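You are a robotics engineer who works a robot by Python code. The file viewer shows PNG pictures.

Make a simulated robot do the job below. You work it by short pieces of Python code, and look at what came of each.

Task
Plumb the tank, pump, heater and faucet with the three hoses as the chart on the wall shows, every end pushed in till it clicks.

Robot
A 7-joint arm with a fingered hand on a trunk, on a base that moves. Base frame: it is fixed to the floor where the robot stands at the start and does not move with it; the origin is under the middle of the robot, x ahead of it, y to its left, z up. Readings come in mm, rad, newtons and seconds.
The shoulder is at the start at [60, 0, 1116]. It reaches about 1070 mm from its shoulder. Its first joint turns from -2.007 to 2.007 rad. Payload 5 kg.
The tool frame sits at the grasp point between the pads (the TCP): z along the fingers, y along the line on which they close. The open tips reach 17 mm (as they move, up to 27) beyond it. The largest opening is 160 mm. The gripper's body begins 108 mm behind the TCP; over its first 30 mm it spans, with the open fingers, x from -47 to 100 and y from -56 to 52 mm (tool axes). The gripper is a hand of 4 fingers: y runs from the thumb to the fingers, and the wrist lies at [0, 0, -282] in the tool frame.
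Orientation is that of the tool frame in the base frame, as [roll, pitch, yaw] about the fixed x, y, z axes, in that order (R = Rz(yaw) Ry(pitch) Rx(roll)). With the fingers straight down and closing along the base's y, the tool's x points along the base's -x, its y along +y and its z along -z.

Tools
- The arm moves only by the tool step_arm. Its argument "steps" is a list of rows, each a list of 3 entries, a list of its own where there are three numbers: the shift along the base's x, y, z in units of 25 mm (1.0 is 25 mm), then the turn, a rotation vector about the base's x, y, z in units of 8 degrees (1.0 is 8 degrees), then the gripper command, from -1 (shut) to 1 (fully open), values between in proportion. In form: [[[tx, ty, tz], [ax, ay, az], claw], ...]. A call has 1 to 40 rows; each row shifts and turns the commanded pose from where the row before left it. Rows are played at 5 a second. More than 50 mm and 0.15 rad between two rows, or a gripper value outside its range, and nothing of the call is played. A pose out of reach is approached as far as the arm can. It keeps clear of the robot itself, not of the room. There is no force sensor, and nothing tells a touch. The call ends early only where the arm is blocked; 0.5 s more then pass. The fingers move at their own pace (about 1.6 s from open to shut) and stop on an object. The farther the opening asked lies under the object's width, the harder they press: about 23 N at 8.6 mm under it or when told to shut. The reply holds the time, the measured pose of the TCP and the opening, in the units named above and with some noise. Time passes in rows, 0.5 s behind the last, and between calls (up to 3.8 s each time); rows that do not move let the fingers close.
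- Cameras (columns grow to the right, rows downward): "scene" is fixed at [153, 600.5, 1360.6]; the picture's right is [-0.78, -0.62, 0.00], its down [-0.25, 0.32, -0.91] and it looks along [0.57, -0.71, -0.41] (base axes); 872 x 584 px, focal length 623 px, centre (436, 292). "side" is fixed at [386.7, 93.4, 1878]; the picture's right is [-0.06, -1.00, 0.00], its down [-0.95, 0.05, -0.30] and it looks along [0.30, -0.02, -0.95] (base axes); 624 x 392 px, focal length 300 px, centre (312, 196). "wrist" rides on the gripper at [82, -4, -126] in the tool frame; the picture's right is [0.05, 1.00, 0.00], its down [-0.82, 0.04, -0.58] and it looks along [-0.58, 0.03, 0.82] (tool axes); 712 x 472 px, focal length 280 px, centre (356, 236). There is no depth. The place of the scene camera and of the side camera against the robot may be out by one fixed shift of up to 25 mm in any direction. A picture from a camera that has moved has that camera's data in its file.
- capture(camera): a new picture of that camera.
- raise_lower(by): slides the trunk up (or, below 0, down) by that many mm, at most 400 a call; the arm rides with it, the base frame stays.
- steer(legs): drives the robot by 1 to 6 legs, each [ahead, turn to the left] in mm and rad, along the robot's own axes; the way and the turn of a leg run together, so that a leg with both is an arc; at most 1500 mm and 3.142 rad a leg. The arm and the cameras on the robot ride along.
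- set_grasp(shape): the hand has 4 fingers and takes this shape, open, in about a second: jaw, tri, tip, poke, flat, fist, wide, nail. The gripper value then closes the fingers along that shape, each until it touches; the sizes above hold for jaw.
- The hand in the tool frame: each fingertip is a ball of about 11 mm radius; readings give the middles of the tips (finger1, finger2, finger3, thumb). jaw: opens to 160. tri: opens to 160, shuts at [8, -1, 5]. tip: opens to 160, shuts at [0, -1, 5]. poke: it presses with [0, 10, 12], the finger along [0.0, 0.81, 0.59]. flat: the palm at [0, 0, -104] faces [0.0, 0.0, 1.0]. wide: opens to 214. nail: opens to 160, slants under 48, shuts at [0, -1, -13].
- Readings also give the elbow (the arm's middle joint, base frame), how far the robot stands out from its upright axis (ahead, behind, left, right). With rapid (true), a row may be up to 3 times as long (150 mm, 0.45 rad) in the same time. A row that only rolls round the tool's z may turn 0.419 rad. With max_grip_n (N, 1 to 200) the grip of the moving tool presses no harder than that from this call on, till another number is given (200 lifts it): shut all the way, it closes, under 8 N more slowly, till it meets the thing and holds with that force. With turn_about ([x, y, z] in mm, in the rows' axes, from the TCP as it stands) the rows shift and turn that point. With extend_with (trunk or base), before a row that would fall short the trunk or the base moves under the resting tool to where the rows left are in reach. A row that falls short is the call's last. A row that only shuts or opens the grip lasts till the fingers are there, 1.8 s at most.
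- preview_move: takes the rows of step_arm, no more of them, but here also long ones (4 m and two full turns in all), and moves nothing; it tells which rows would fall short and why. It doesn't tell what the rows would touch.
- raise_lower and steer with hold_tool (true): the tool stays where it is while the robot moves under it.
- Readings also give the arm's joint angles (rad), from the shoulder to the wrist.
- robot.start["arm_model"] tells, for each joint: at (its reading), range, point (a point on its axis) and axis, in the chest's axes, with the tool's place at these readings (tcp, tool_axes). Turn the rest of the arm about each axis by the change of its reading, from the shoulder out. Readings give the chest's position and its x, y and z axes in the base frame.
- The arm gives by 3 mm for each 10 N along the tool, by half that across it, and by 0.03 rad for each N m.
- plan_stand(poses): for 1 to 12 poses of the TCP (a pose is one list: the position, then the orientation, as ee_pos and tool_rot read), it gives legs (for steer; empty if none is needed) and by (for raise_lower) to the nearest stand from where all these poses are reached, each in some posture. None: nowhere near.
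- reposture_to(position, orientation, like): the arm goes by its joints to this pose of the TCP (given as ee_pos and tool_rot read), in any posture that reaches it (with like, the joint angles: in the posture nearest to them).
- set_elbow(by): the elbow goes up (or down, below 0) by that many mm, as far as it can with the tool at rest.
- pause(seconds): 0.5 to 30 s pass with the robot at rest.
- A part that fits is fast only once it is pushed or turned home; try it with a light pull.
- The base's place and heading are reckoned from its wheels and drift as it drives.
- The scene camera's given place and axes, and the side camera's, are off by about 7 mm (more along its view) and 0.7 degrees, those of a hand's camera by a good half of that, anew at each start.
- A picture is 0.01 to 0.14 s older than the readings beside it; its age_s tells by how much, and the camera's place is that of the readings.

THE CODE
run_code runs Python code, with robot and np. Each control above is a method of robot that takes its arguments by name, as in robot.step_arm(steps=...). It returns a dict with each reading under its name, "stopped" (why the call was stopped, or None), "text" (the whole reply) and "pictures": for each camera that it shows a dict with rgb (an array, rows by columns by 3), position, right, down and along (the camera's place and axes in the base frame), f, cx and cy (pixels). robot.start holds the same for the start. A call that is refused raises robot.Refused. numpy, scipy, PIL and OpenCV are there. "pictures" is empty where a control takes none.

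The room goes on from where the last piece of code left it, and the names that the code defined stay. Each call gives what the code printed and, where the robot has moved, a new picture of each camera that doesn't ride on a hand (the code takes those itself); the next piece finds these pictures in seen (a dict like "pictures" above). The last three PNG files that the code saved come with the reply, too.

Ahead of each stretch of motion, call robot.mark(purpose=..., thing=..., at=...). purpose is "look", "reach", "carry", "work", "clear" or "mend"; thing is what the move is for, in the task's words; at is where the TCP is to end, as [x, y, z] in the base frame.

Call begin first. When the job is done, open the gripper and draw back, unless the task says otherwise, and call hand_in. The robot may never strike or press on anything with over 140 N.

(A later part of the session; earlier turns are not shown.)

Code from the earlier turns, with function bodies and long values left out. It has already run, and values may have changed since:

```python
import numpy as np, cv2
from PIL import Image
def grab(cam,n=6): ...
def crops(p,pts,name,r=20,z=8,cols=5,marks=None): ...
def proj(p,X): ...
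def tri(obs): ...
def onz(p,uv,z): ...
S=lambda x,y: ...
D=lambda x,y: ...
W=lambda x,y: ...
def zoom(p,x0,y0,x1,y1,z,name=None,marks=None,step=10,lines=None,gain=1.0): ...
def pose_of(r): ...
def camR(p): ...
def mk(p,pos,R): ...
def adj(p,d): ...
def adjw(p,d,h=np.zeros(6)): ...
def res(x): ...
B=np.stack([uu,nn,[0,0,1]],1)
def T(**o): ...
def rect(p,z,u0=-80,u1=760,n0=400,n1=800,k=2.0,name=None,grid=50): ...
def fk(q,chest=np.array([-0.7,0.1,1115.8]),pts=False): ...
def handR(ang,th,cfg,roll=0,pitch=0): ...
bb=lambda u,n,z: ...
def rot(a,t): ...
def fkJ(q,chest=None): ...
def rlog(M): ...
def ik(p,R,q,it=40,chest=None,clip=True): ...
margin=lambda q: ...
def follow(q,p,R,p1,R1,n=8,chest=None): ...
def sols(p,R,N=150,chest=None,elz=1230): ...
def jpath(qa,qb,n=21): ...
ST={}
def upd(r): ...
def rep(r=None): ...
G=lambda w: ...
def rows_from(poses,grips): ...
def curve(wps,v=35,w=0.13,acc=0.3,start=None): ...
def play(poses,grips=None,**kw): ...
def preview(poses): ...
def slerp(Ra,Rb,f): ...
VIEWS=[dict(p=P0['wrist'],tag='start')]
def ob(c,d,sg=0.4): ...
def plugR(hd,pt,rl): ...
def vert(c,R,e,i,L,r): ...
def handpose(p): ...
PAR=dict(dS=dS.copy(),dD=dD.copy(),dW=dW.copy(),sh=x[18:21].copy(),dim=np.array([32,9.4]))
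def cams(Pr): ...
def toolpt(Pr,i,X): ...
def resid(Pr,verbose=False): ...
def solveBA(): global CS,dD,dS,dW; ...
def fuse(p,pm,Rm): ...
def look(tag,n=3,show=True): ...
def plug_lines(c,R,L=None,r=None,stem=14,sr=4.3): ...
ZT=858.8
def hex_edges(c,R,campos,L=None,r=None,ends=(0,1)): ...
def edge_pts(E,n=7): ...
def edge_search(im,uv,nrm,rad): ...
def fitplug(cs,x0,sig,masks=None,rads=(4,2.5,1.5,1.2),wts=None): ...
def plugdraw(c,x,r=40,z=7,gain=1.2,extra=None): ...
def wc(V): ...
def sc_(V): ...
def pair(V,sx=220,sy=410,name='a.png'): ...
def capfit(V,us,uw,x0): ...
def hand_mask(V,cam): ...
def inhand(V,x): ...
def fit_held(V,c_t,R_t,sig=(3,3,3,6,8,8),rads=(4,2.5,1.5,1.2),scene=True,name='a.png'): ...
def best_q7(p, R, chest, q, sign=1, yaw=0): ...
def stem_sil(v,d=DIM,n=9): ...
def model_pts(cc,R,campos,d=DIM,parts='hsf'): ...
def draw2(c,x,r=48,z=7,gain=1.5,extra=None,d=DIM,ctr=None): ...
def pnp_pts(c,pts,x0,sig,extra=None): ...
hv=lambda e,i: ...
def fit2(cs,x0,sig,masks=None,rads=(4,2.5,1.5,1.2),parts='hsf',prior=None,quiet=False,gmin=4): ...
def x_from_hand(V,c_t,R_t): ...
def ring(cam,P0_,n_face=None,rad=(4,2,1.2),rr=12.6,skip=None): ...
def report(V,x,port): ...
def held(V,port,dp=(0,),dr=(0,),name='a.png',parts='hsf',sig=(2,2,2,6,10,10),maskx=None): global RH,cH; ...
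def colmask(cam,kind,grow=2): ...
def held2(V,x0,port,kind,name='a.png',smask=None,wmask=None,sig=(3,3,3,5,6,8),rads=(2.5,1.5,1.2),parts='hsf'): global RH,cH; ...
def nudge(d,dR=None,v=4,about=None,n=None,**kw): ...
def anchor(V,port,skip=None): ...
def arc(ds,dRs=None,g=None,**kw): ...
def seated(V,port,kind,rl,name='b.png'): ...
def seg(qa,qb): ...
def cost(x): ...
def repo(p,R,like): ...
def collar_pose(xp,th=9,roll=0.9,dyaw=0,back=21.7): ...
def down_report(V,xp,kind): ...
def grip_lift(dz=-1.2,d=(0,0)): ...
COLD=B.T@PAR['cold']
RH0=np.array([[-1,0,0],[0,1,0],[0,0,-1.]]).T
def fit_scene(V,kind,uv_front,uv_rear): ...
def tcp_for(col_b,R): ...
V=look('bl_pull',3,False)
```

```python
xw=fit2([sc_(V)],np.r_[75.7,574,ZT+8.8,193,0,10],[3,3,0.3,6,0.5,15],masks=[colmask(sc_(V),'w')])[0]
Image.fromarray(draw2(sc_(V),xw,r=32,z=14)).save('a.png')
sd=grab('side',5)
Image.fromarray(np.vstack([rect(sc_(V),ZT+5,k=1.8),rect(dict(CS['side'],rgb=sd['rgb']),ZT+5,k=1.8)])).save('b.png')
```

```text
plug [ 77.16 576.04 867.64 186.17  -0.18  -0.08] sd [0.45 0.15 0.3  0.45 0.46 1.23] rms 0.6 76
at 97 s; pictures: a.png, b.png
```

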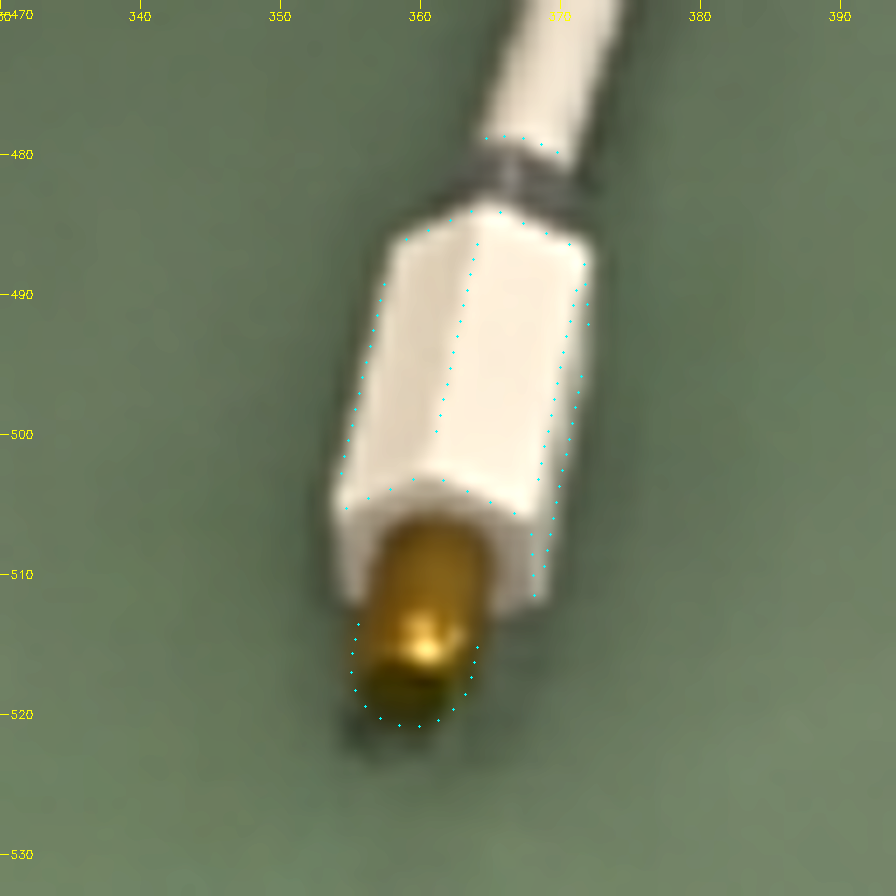

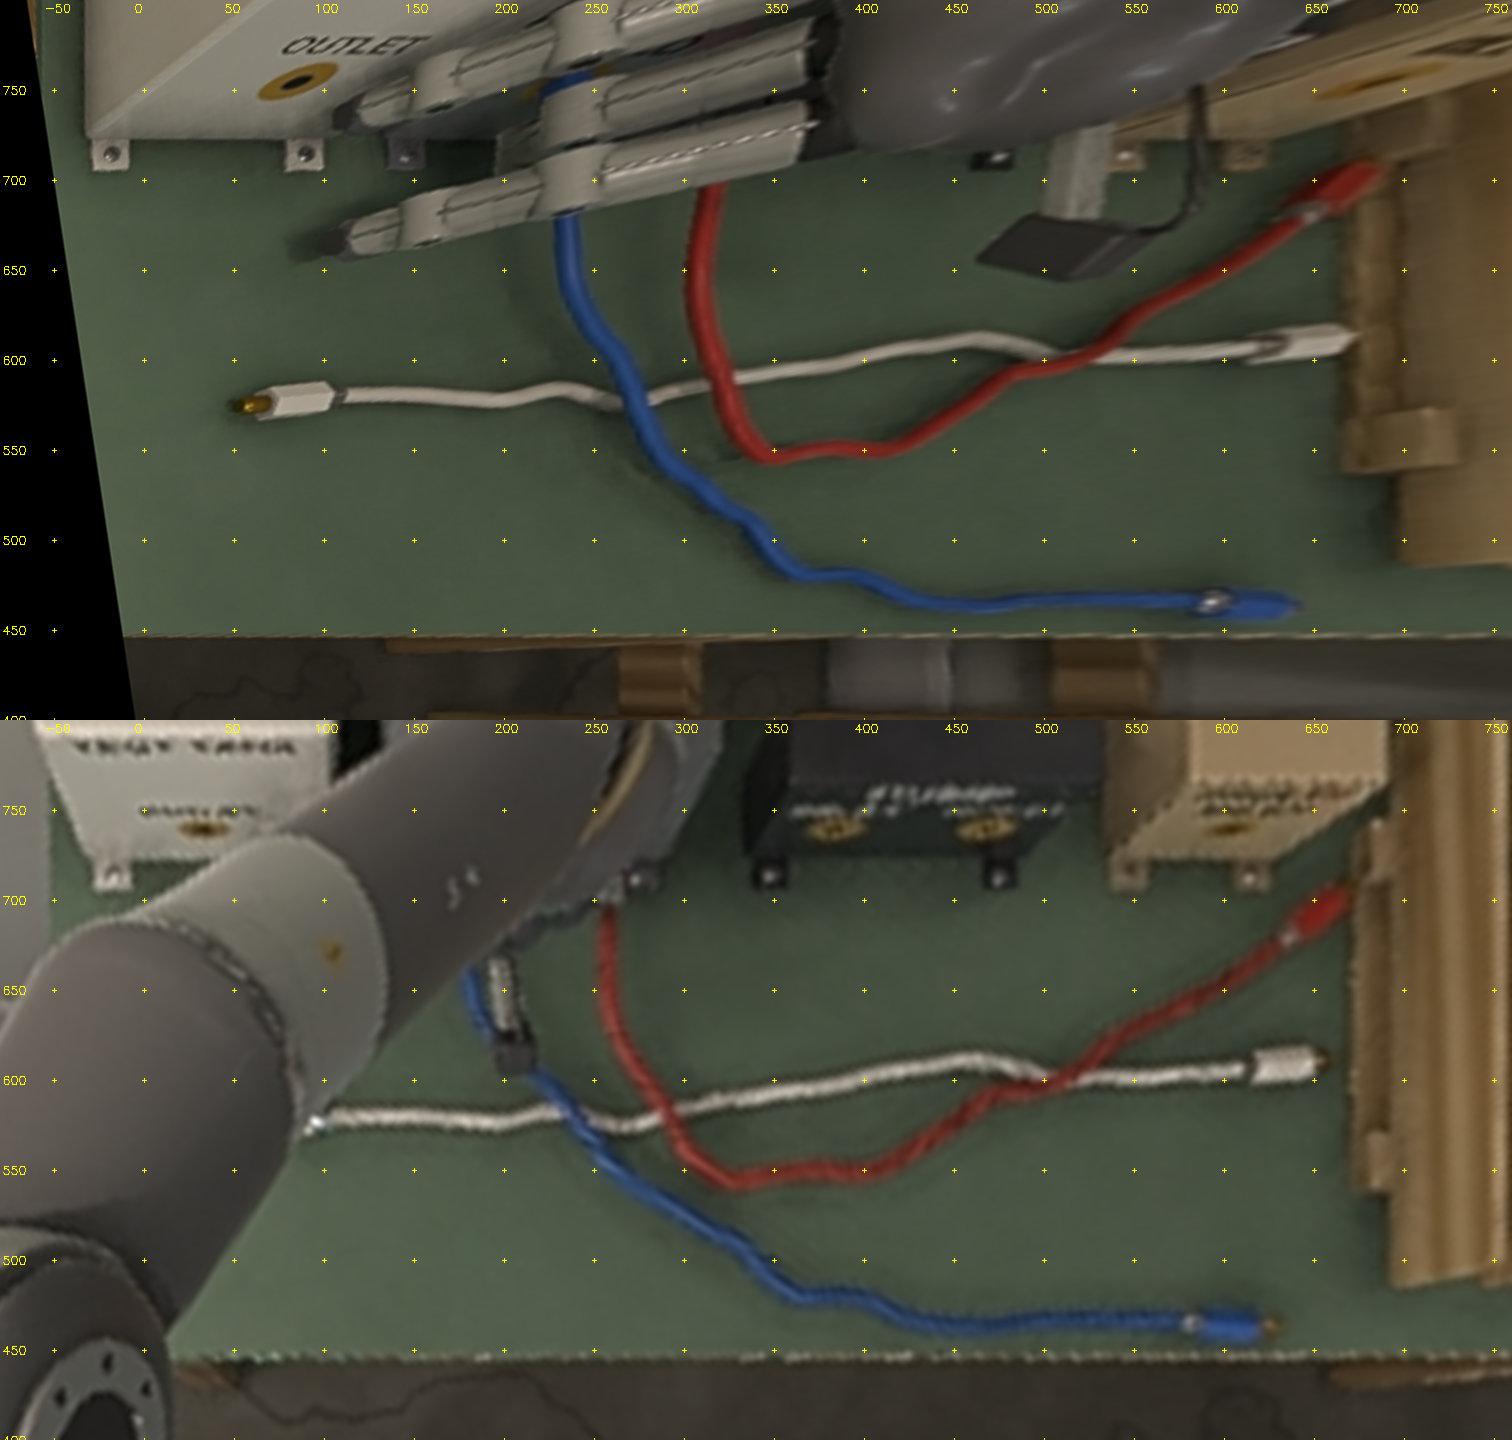

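```python
def astride(xp,th=6,roll=0.5,cfg='b',dyaw=0,z=864.4,off=(0,-1.4,-3.7)):
    a=np.array([np.cos(np.radians(xp[3])),np.sin(np.radians(xp[3])),0]);R=handR(xp[3]+dyaw,th,cfg,roll)
    t=B@(xp[:3]-21.5*a)-R@np.array(off);t[2]=z
    return t,R
tW,RW=astride(xw)
print(B.T@tW)
p0,R0=ST['p'].copy(),ST['R'].copy()
robot.mark(purpose='clear',thing='blue hose end in heater COLD',at=list(np.round(bb(168,672,935),1)))
pA=p0+B@[0,1.5,0]
ps=curve([(bb(168,674,930),handR(96,8,'b',3)),(bb(140,625,946),handR(128,7,'b',2)),(tW+B@[6,4,52],handR(180,6,'b',1)),(tW+[0,0,22],RW)],v=26,w=0.14,acc=0.35,start=(pA,R0))
ps2=[(tW+[0,0,12],RW),(tW+[0,0,5],RW),(tW+[0,0,1],RW),(tW,RW)]
preview([(pA,R0)]*2+ps+ps2)
print(len(ps))
for p,R in ps: print((B.T@p).round(0),'thumb kn',(B.T@(p+R@[0,-75,-50])).round(0),'spare',(B.T@(p+R@[-30,124,-15])).round(0))
```

```text
[ 98.3  576.88 864.4 ]
every row is in reach
fingertips at the last pose, as now bent (base frame): [[489.0, 123.0, 858.0], [541.0, 196.0, 877.0], [455.0, 172.0, 864.0], [564.0, 213.0, 877.0]]
15
[169. 681. 914.] thumb kn [247. 682. 960.] spare [ 44. 698. 940.]
[168. 674. 930.] thumb kn [246. 675. 975.] spare [ 43. 689. 955.]
[164. 662. 937.] thumb kn [240. 674. 983.] spare [ 38. 660. 962.]
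[157. 649. 942.] thumb kn [231. 671. 988.] spare [ 32. 630. 966.]
[148. 637. 945.] thumb kn [218. 669. 991.] spare [ 27. 601. 968.]
[141. 626. 946.] thumb kn [206. 667. 993.] spare [ 26. 574. 969.]
[135. 618. 945.] thumb kn [193. 667. 993.] spare [ 28. 550. 968.]
[129. 610. 944.] thumb kn [180. 667. 991.] spare [ 32. 529. 966.]
[124. 602. 941.] thumb kn [166. 666. 988.] spare [ 38. 509. 962.]
[119. 596. 936.] thumb kn [152. 664. 984.] spare [ 47. 491. 957.]
[113. 590. 930.] thumb kn [137. 662. 978.] spare [ 56. 477. 951.]
[108. 584. 923.] thumb kn [122. 659. 971.] spare [ 67. 465. 944.]
[103. 580. 912.] thumb kn [106. 656. 961.] spare [ 78. 455. 932.]
[100. 578. 895.] thumb kn [ 99. 653. 944.] spare [ 82. 452. 914.]
[ 98. 577. 886.] thumb kn [ 95. 652. 935.] spare [ 84. 451. 906.]
at 97 s; pictures: scene, side
```

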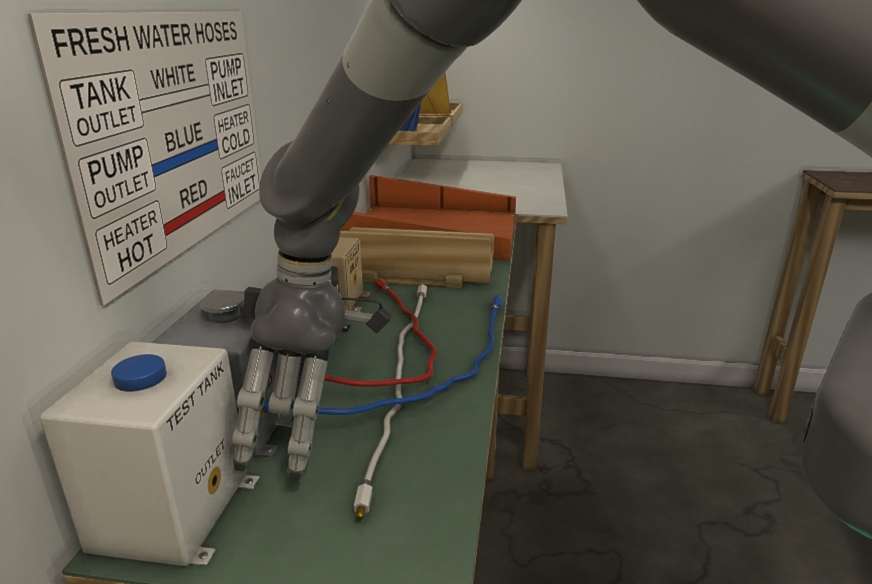

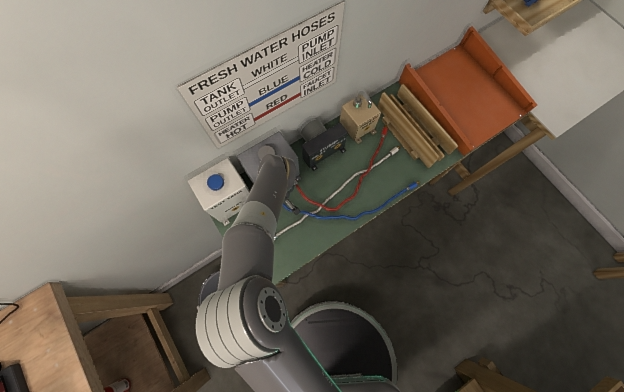

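```python
play([(pA,R0)]*2+[(pA+B@[0,-1,7],R0),(bb(168,678,926),handR(95.5,8,'b',3))],G(25),max_grip_n=200)
robot.mark(purpose='reach',thing='white hose, left end',at=list(np.round(tW,1)))
ps=curve([(bb(143,630,945),handR(124,7,'b',2)),(tW+B@[6,4,52],handR(180,6,'b',1)),(tW+[0,0,22],RW)],v=26,w=0.14,acc=0.35)
play(ps+ps2,G(23.5) if False else G(25))
V=look('WLdown',3,False)
xw2,cH,RH=down_report(V,xw,'w')
```

```text
t 98.2 stopped None bench [166.8 677.9 926.2] meas-cmd [-1.2 -0.1  0.2] rot(deg) [ 0.16 -0.12 -0.04] w 24.8
  q [-0.668, 0.918, -0.585, 1.569, -2.082, -0.922, 0.911] tips [[30.0, 124.9, -15.1], [-0.5, 23.0, -11.2], [-30.3, 124.6, -14.4], [0.0, -25.7, -13.4]] chest z 1230.5
t 102.3 stopped None bench [ 98.8 576.8 864.8] meas-cmd [ 0.5 -0.1  0.4] rot(deg) [-0.19  0.23 -0.34] w 24.9
  q [-0.574, 0.848, -0.295, 1.799, -2.388, -0.737, -0.541] tips [[30.0, 124.9, -15.1], [-0.5, 23.0, -11.2], [-30.3, 124.6, -14.4], [0.0, -25.7, -13.4]] chest z 1230.3
view 36 fused-cmd [ 0.6  -0.3  -0.71] [-0.19  0.19 -0.35]
plug [ 76.96 576.18 867.42 186.33   0.93   2.11] sd [0.18 0.08 0.16 0.24 0.26 0.79] rms 0.69 153
in hand: centre [-22.1  -1.8  -1.4] tilt 5.3 side 0.5
collar in hand [-0.7 -2.  -3.3]
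tips [array([142.8, 455.7,  18.1]), array([101.9, 553.9,  16.4]), array([ 83.1, 449.9,  23.9]), array([ 97.7, 602.4,  17.9])]
at 102 s; pictures: scene, side, a.png
```

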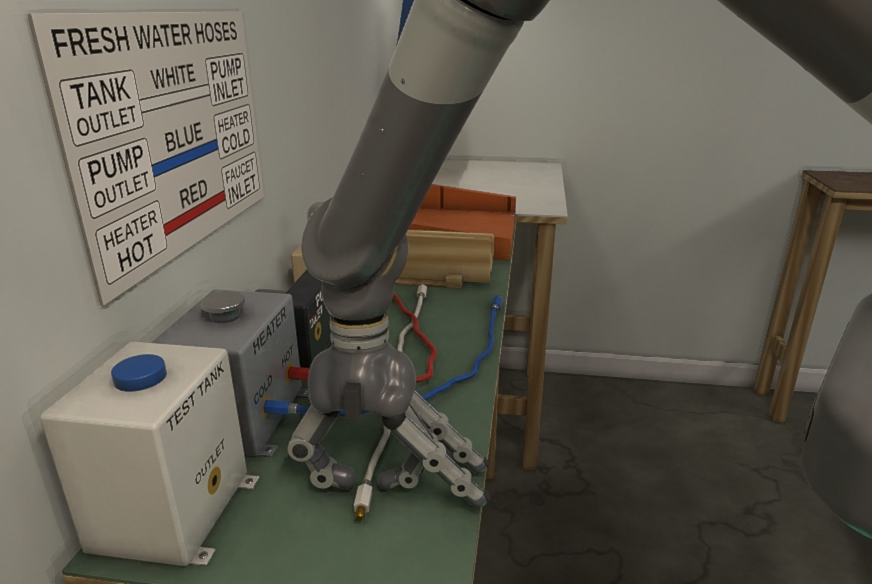

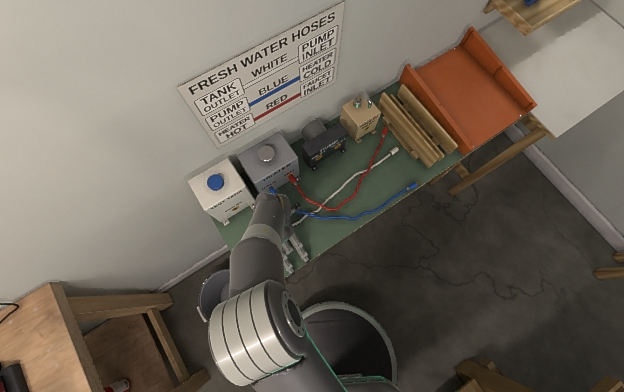

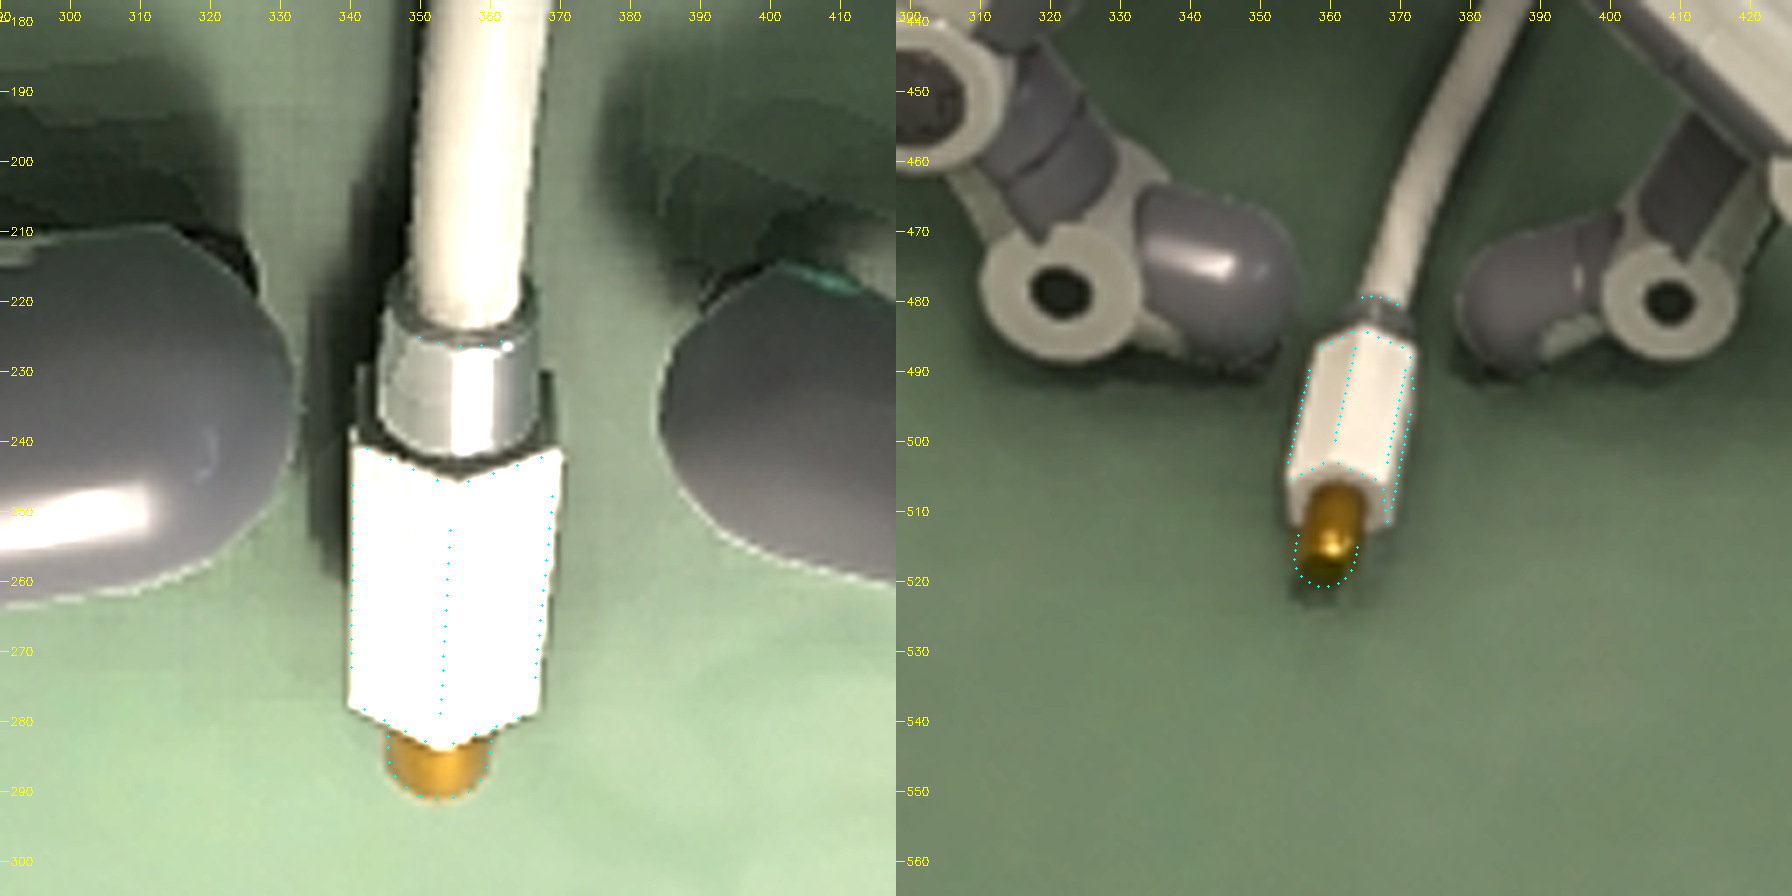

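```python
p1=ST['p']+B@[-0.5,0.3,-1.0];R_=ST['R']
play([(p1,R_)]*3,[ST['g'],-1,-1],max_grip_n=8)
TANK=B.T@PAR['tank'];print(TANK)
R4=handR(90,8,'b',2)
COL=np.array([0.0,-2.5,-4.5])
pT=tcp_for([TANK[0]+1.5,657,898.5],R4)
if ST['w']>3:
    robot.mark(purpose='carry',thing='white hose end to tank OUTLET',at=list(np.round(pT,1)))
    play([(p1+[0,0,8],R_),(p1+[0,0,16],R_),(p1+[0,0,24],R_)],-1)
V=look('wl_lift',3,False)
Image.fromarray(np.vstack([zoom(V['p'],230,150,480,300,5,gain=1.0),zoom(V['scene'],250,430,500,570,5,gain=1.3)])).save('a.png')
```

```text
t 104.4 stopped None bench [ 97.7 576.1 864.4] meas-cmd [-0.1 -1.1  1. ] rot(deg) [-0.28  0.04  0.01] w 5.3
  q [-0.579, 0.848, -0.297, 1.801, -2.391, -0.737, -0.541] tips [[29.5, 115.6, -7.1], [0.3, 12.2, -11.1], [-30.8, 112.2, -3.8], [-0.1, -18.0, -13.6]] chest z 1230.3
[ 36.653 722.586 909.865]
t 105.5 stopped None bench [ 97.3 576.6 888.5] meas-cmd [-0.5 -0.5  1.1] rot(deg) [ 0.13 -0.03  0.2 ] w 5.9
  q [-0.593, 0.798, -0.316, 1.817, -2.398, -0.768, -0.518] tips [[29.2, 104.3, 0.4], [0.3, 12.2, -11.1], [-30.6, 104.8, 0.3], [-0.1, -18.0, -13.6]] chest z 1230.2
view 37 fused-cmd [-0.68 -0.74  0.01] [ 0.1  -0.    0.12]
at 106 s; pictures: scene, side, a.png
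```

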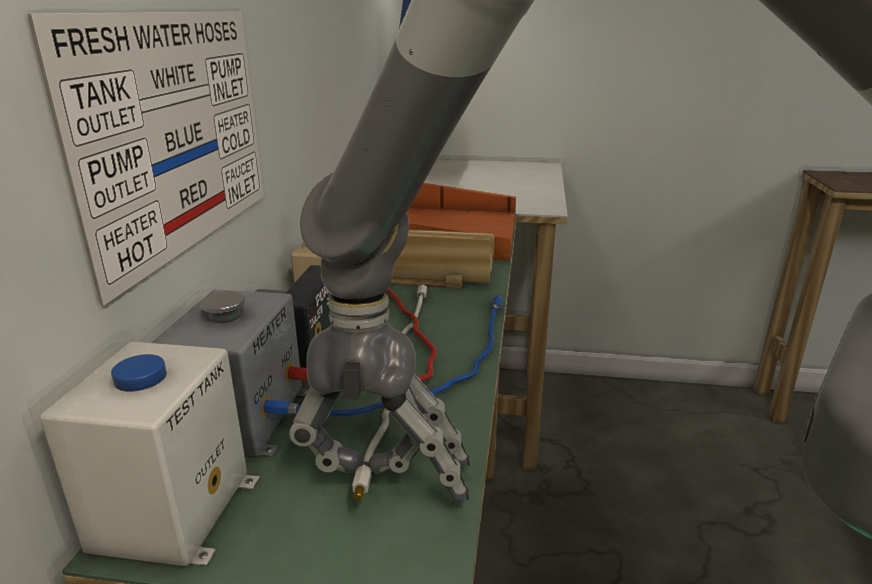

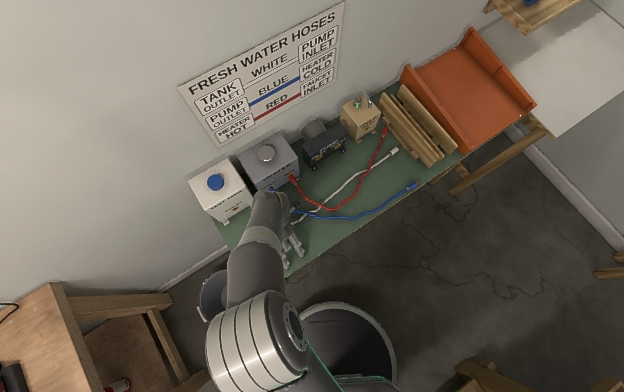

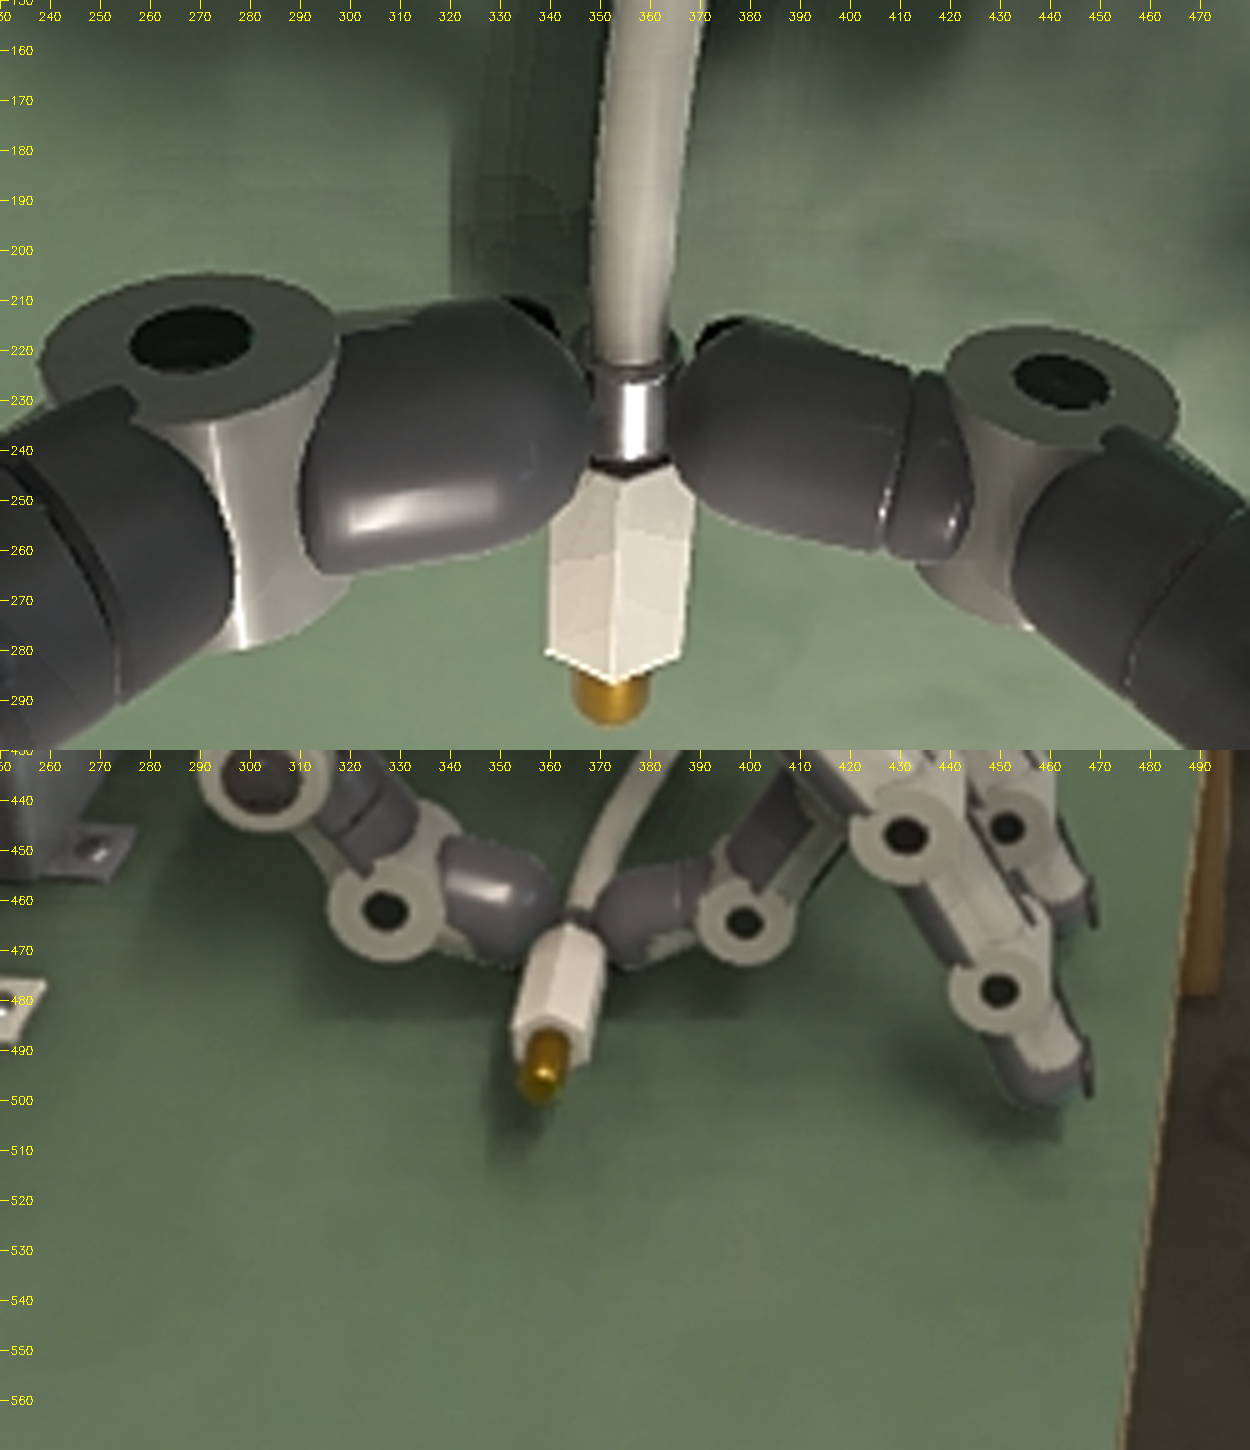

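```python
R4=handR(90,11,'b',2);pT=tcp_for([TANK[0]+1.5,657,898.5],R4)
wps=[(bb(72,585,897),handR(164,9,'b',1.5)),(bb(47,612,900),handR(127,11,'b',2)),(pT,R4)]
ps=curve(wps,v=15,w=0.12,acc=0.3);print(len(ps));preview(ps)
play(ps,-1)
V=look('wl_pre',3,True)
anchor(V,TANK)
cH=np.array([-21.,-1.5,-5.5]);RH=RH0.copy() if False else RH
x,P,tip,sph,col=held(V,TANK,dp=(4,8,12),dr=(0,),name='a.png')
```

```text
17
every row is in reach
fingertips at the last pose, as now bent (base frame): [[509.0, 373.0, 892.0], [579.0, 307.0, 905.0], [561.0, 402.0, 903.0], [594.0, 281.0, 907.0]]
t 109.5 stopped None bench [ 34.8 656.4 894.6] meas-cmd [-0.7 -1.5  0.4] rot(deg) [-0.05 -0.05  0.28] w 4.9
  q [-0.93, 0.88, -0.567, 1.772, -2.033, -0.66, 0.998] tips [[30.8, 106.9, -2.3], [0.3, 12.2, -11.1], [-29.8, 106.7, -1.9], [-0.1, -18.0, -13.6]] chest z 1230.1
view 38 fused-cmd [ 0.14 -0.97  0.14] [-0.01  0.    0.25]
anchor shift [-0.73 -0.38  0.13] ring r 13.91 n 45
plug [ 36.99 675.1  906.67  93.19  16.59  17.06] fit 0.71 53
in hand: centre [-20.6  -1.7  -8.5] tilt -5.5 side 3.4
collar in hand [ 0.8 -3.  -6.5]
port seen [ 36.65 722.59 909.87] r 13.94 n45 | tip-port [ -1.23 -19.52   5.15] nose centre-port [ -1.01 -23.35   4.01] collar-port [  1.48 -68.06  -9.33]
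at 109 s; pictures: scene, side, w.png, a.png
```

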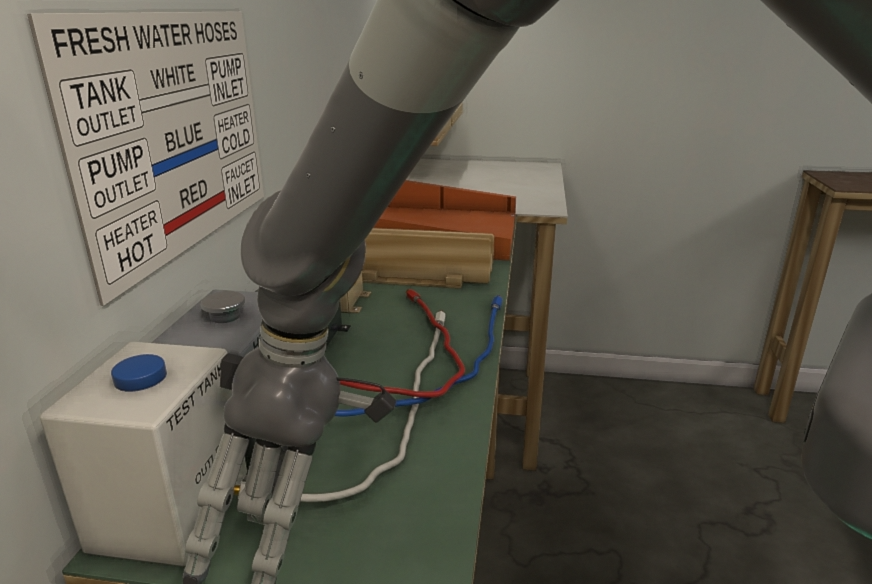

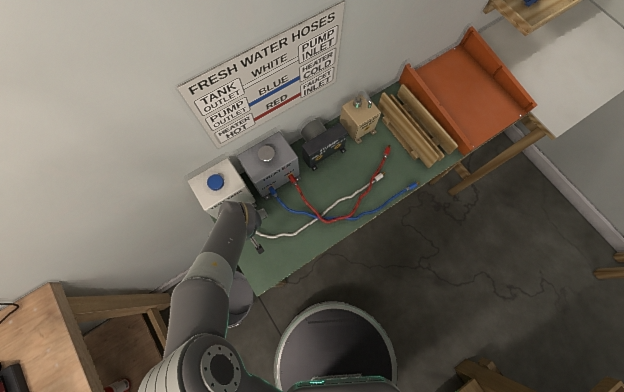

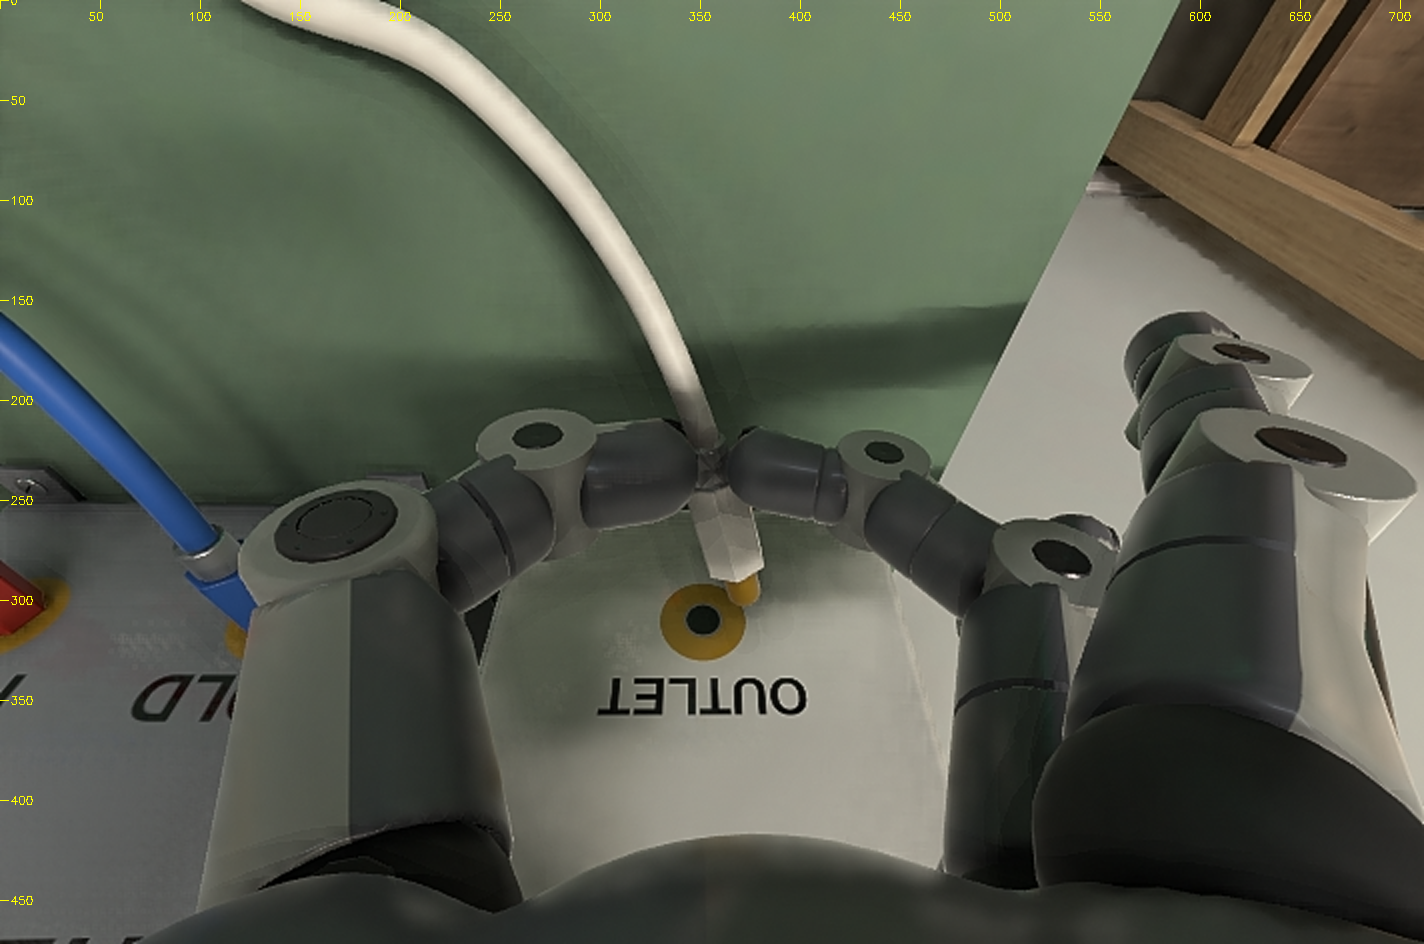

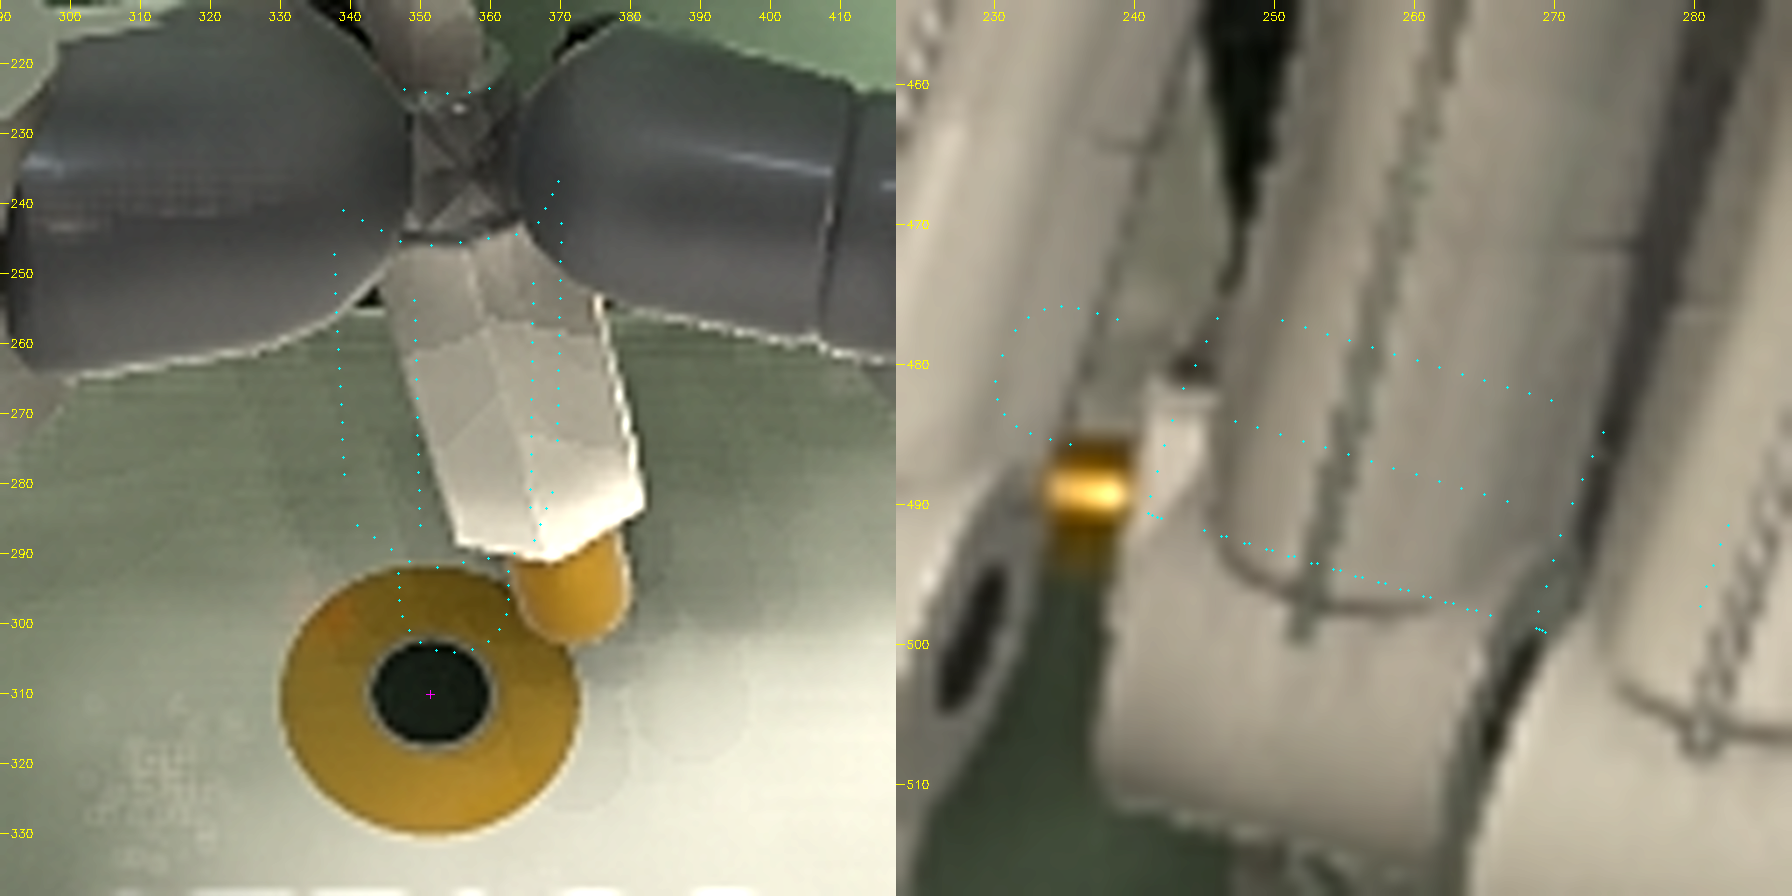

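```python
x0=np.r_[31.5,676.5,903.5,106,12,0]
s_=sc_(V)
def smask_w(uv,X): return (uv[:,0]>233.5)&(uv[:,0]<239.5)|((uv[:,0]>=239.5)&(uv[:,0]<245)&(uv[:,1]<488))
x,P,tip,sph,col=held2(V,x0,TANK,'w',smask=smask_w,rads=(4,2.5,1.5,1.2))
sd=grab('side',5)
Image.fromarray(np.vstack([rect(sc_(V),ZT+5,k=1.8),rect(dict(CS['side'],rgb=sd['rgb']),ZT+5,k=1.8)])).save('b.png')
```

```text
plug [ 32.1  677.58 904.38 106.94  18.35  -1.32] sd [0.08 0.27 0.23 0.37 0.44 0.82] rms 0.69 89
in hand: centre [-22.6   3.1  -5.6] tilt -7.6 side 16.5
collar in hand [-2.1 -3.  -2.9]
port seen [ 36.65 722.59 909.87] r 13.94 n45 | tip-port [-12.64 -18.47   3.72] nose centre-port [-11.53 -22.1    2.46] collar-port [  1.39 -64.53 -12.25]
at 109 s; pictures: a.png, b.png
```

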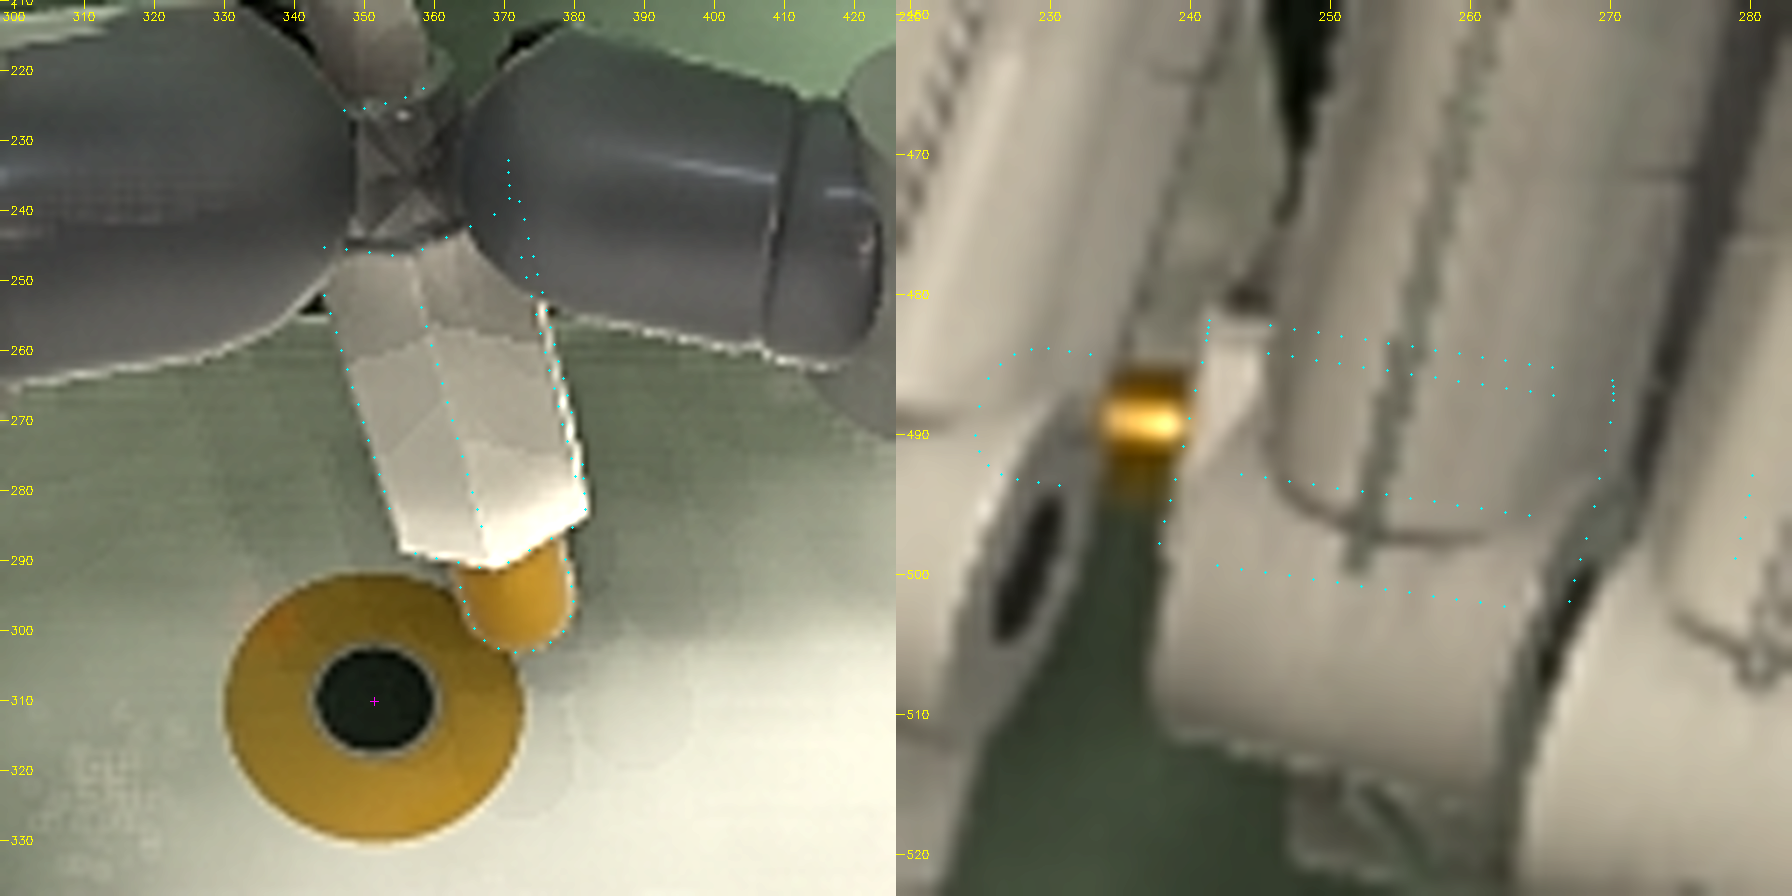

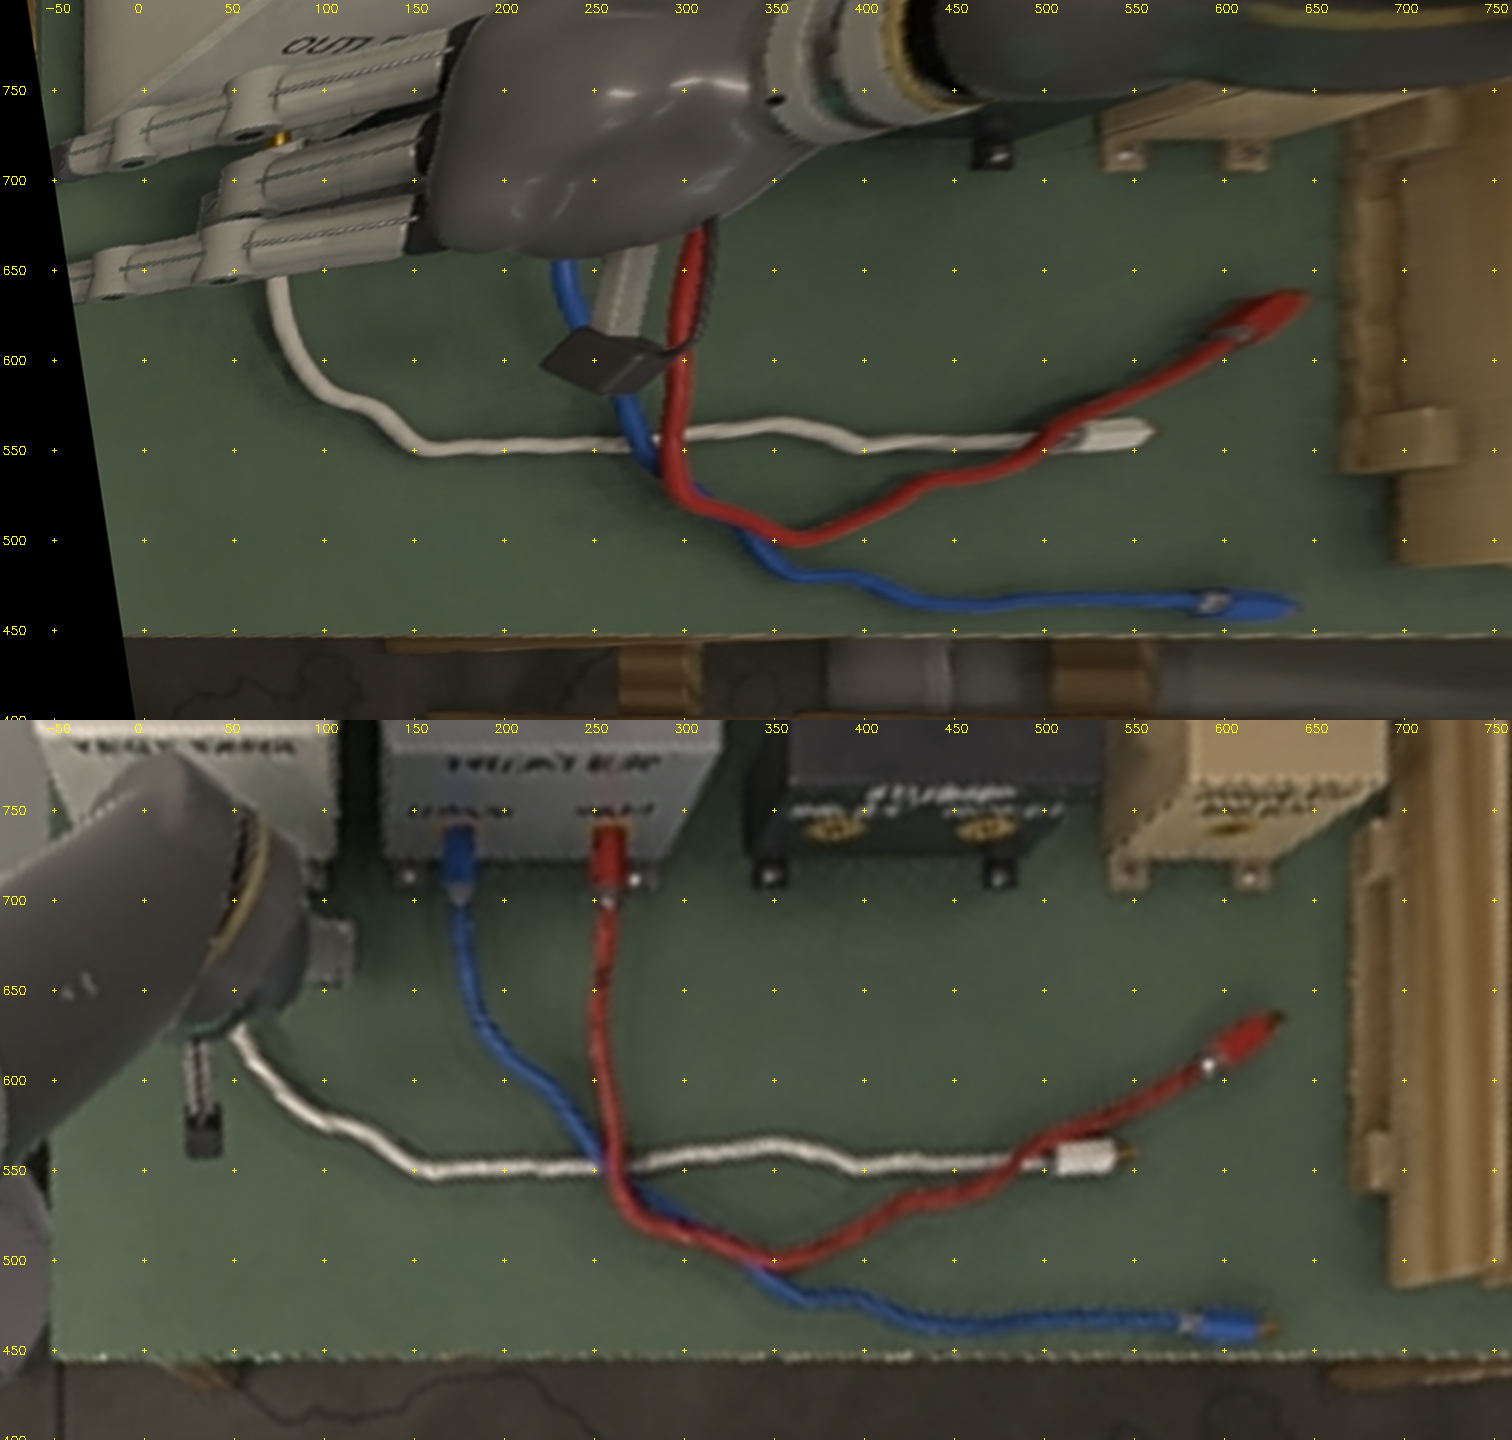

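```python
COL=cH-21.5*RH[:,0]
robot.mark(purpose='work',thing='push white hose end into tank OUTLET',at=list(np.round(ST['p']+B@[0,30,12],1)))
arc([[3,3,-0.6],[7,8,-1.5],[9.5,12.5,-2.0],[10.2,14.8,-2.2]],[[0,0,a] for a in (-0.6,-1.4,-2,-2)])
V=look('wl_mouth',3,False);anchor(V,TANK)
x0=x_from_hand(V,cH,RH)
s_=sc_(V)
x,P,tip,sph,col=held(V,TANK,dp=(0,-3),dr=(0,),name='a.png')
```

```text
t 110.8 stopped None bench [ 46.1 672.3 893.2] meas-cmd [ 0.4 -0.5  1.2] rot(deg) [-0.17 -0.16  0.08] w 3.5
  q [-0.916, 0.915, -0.581, 1.716, -2.033, -0.691, 1.054] tips [[29.7, 107.2, -1.3], [0.3, 12.2, -11.1], [-29.9, 105.5, -1.1], [0.1, -17.4, -12.3]] chest z 1230.0
view 39 fused-cmd [-0.54 -0.73  0.97] [-0.11 -0.09  0.18]
anchor shift [ 0.15 -0.78 -0.94] ring r 13.89 n 40
plug [ 41.41 692.64 901.96 109.83  14.83  -1.99] fit 0.27 84
in hand: centre [-22.7   4.9  -5.6] tilt -4.3 side 21.4
collar in hand [-2.7 -3.  -4.1]
port seen [ 36.65 722.59 909.87] r 13.96 n40 | tip-port [-4.83 -3.37 -0.43] nose centre-port [-3.52 -7.01 -1.45] collar-port [ 11.81 -49.5  -13.41]
at 111 s; pictures: scene, side, a.png
```

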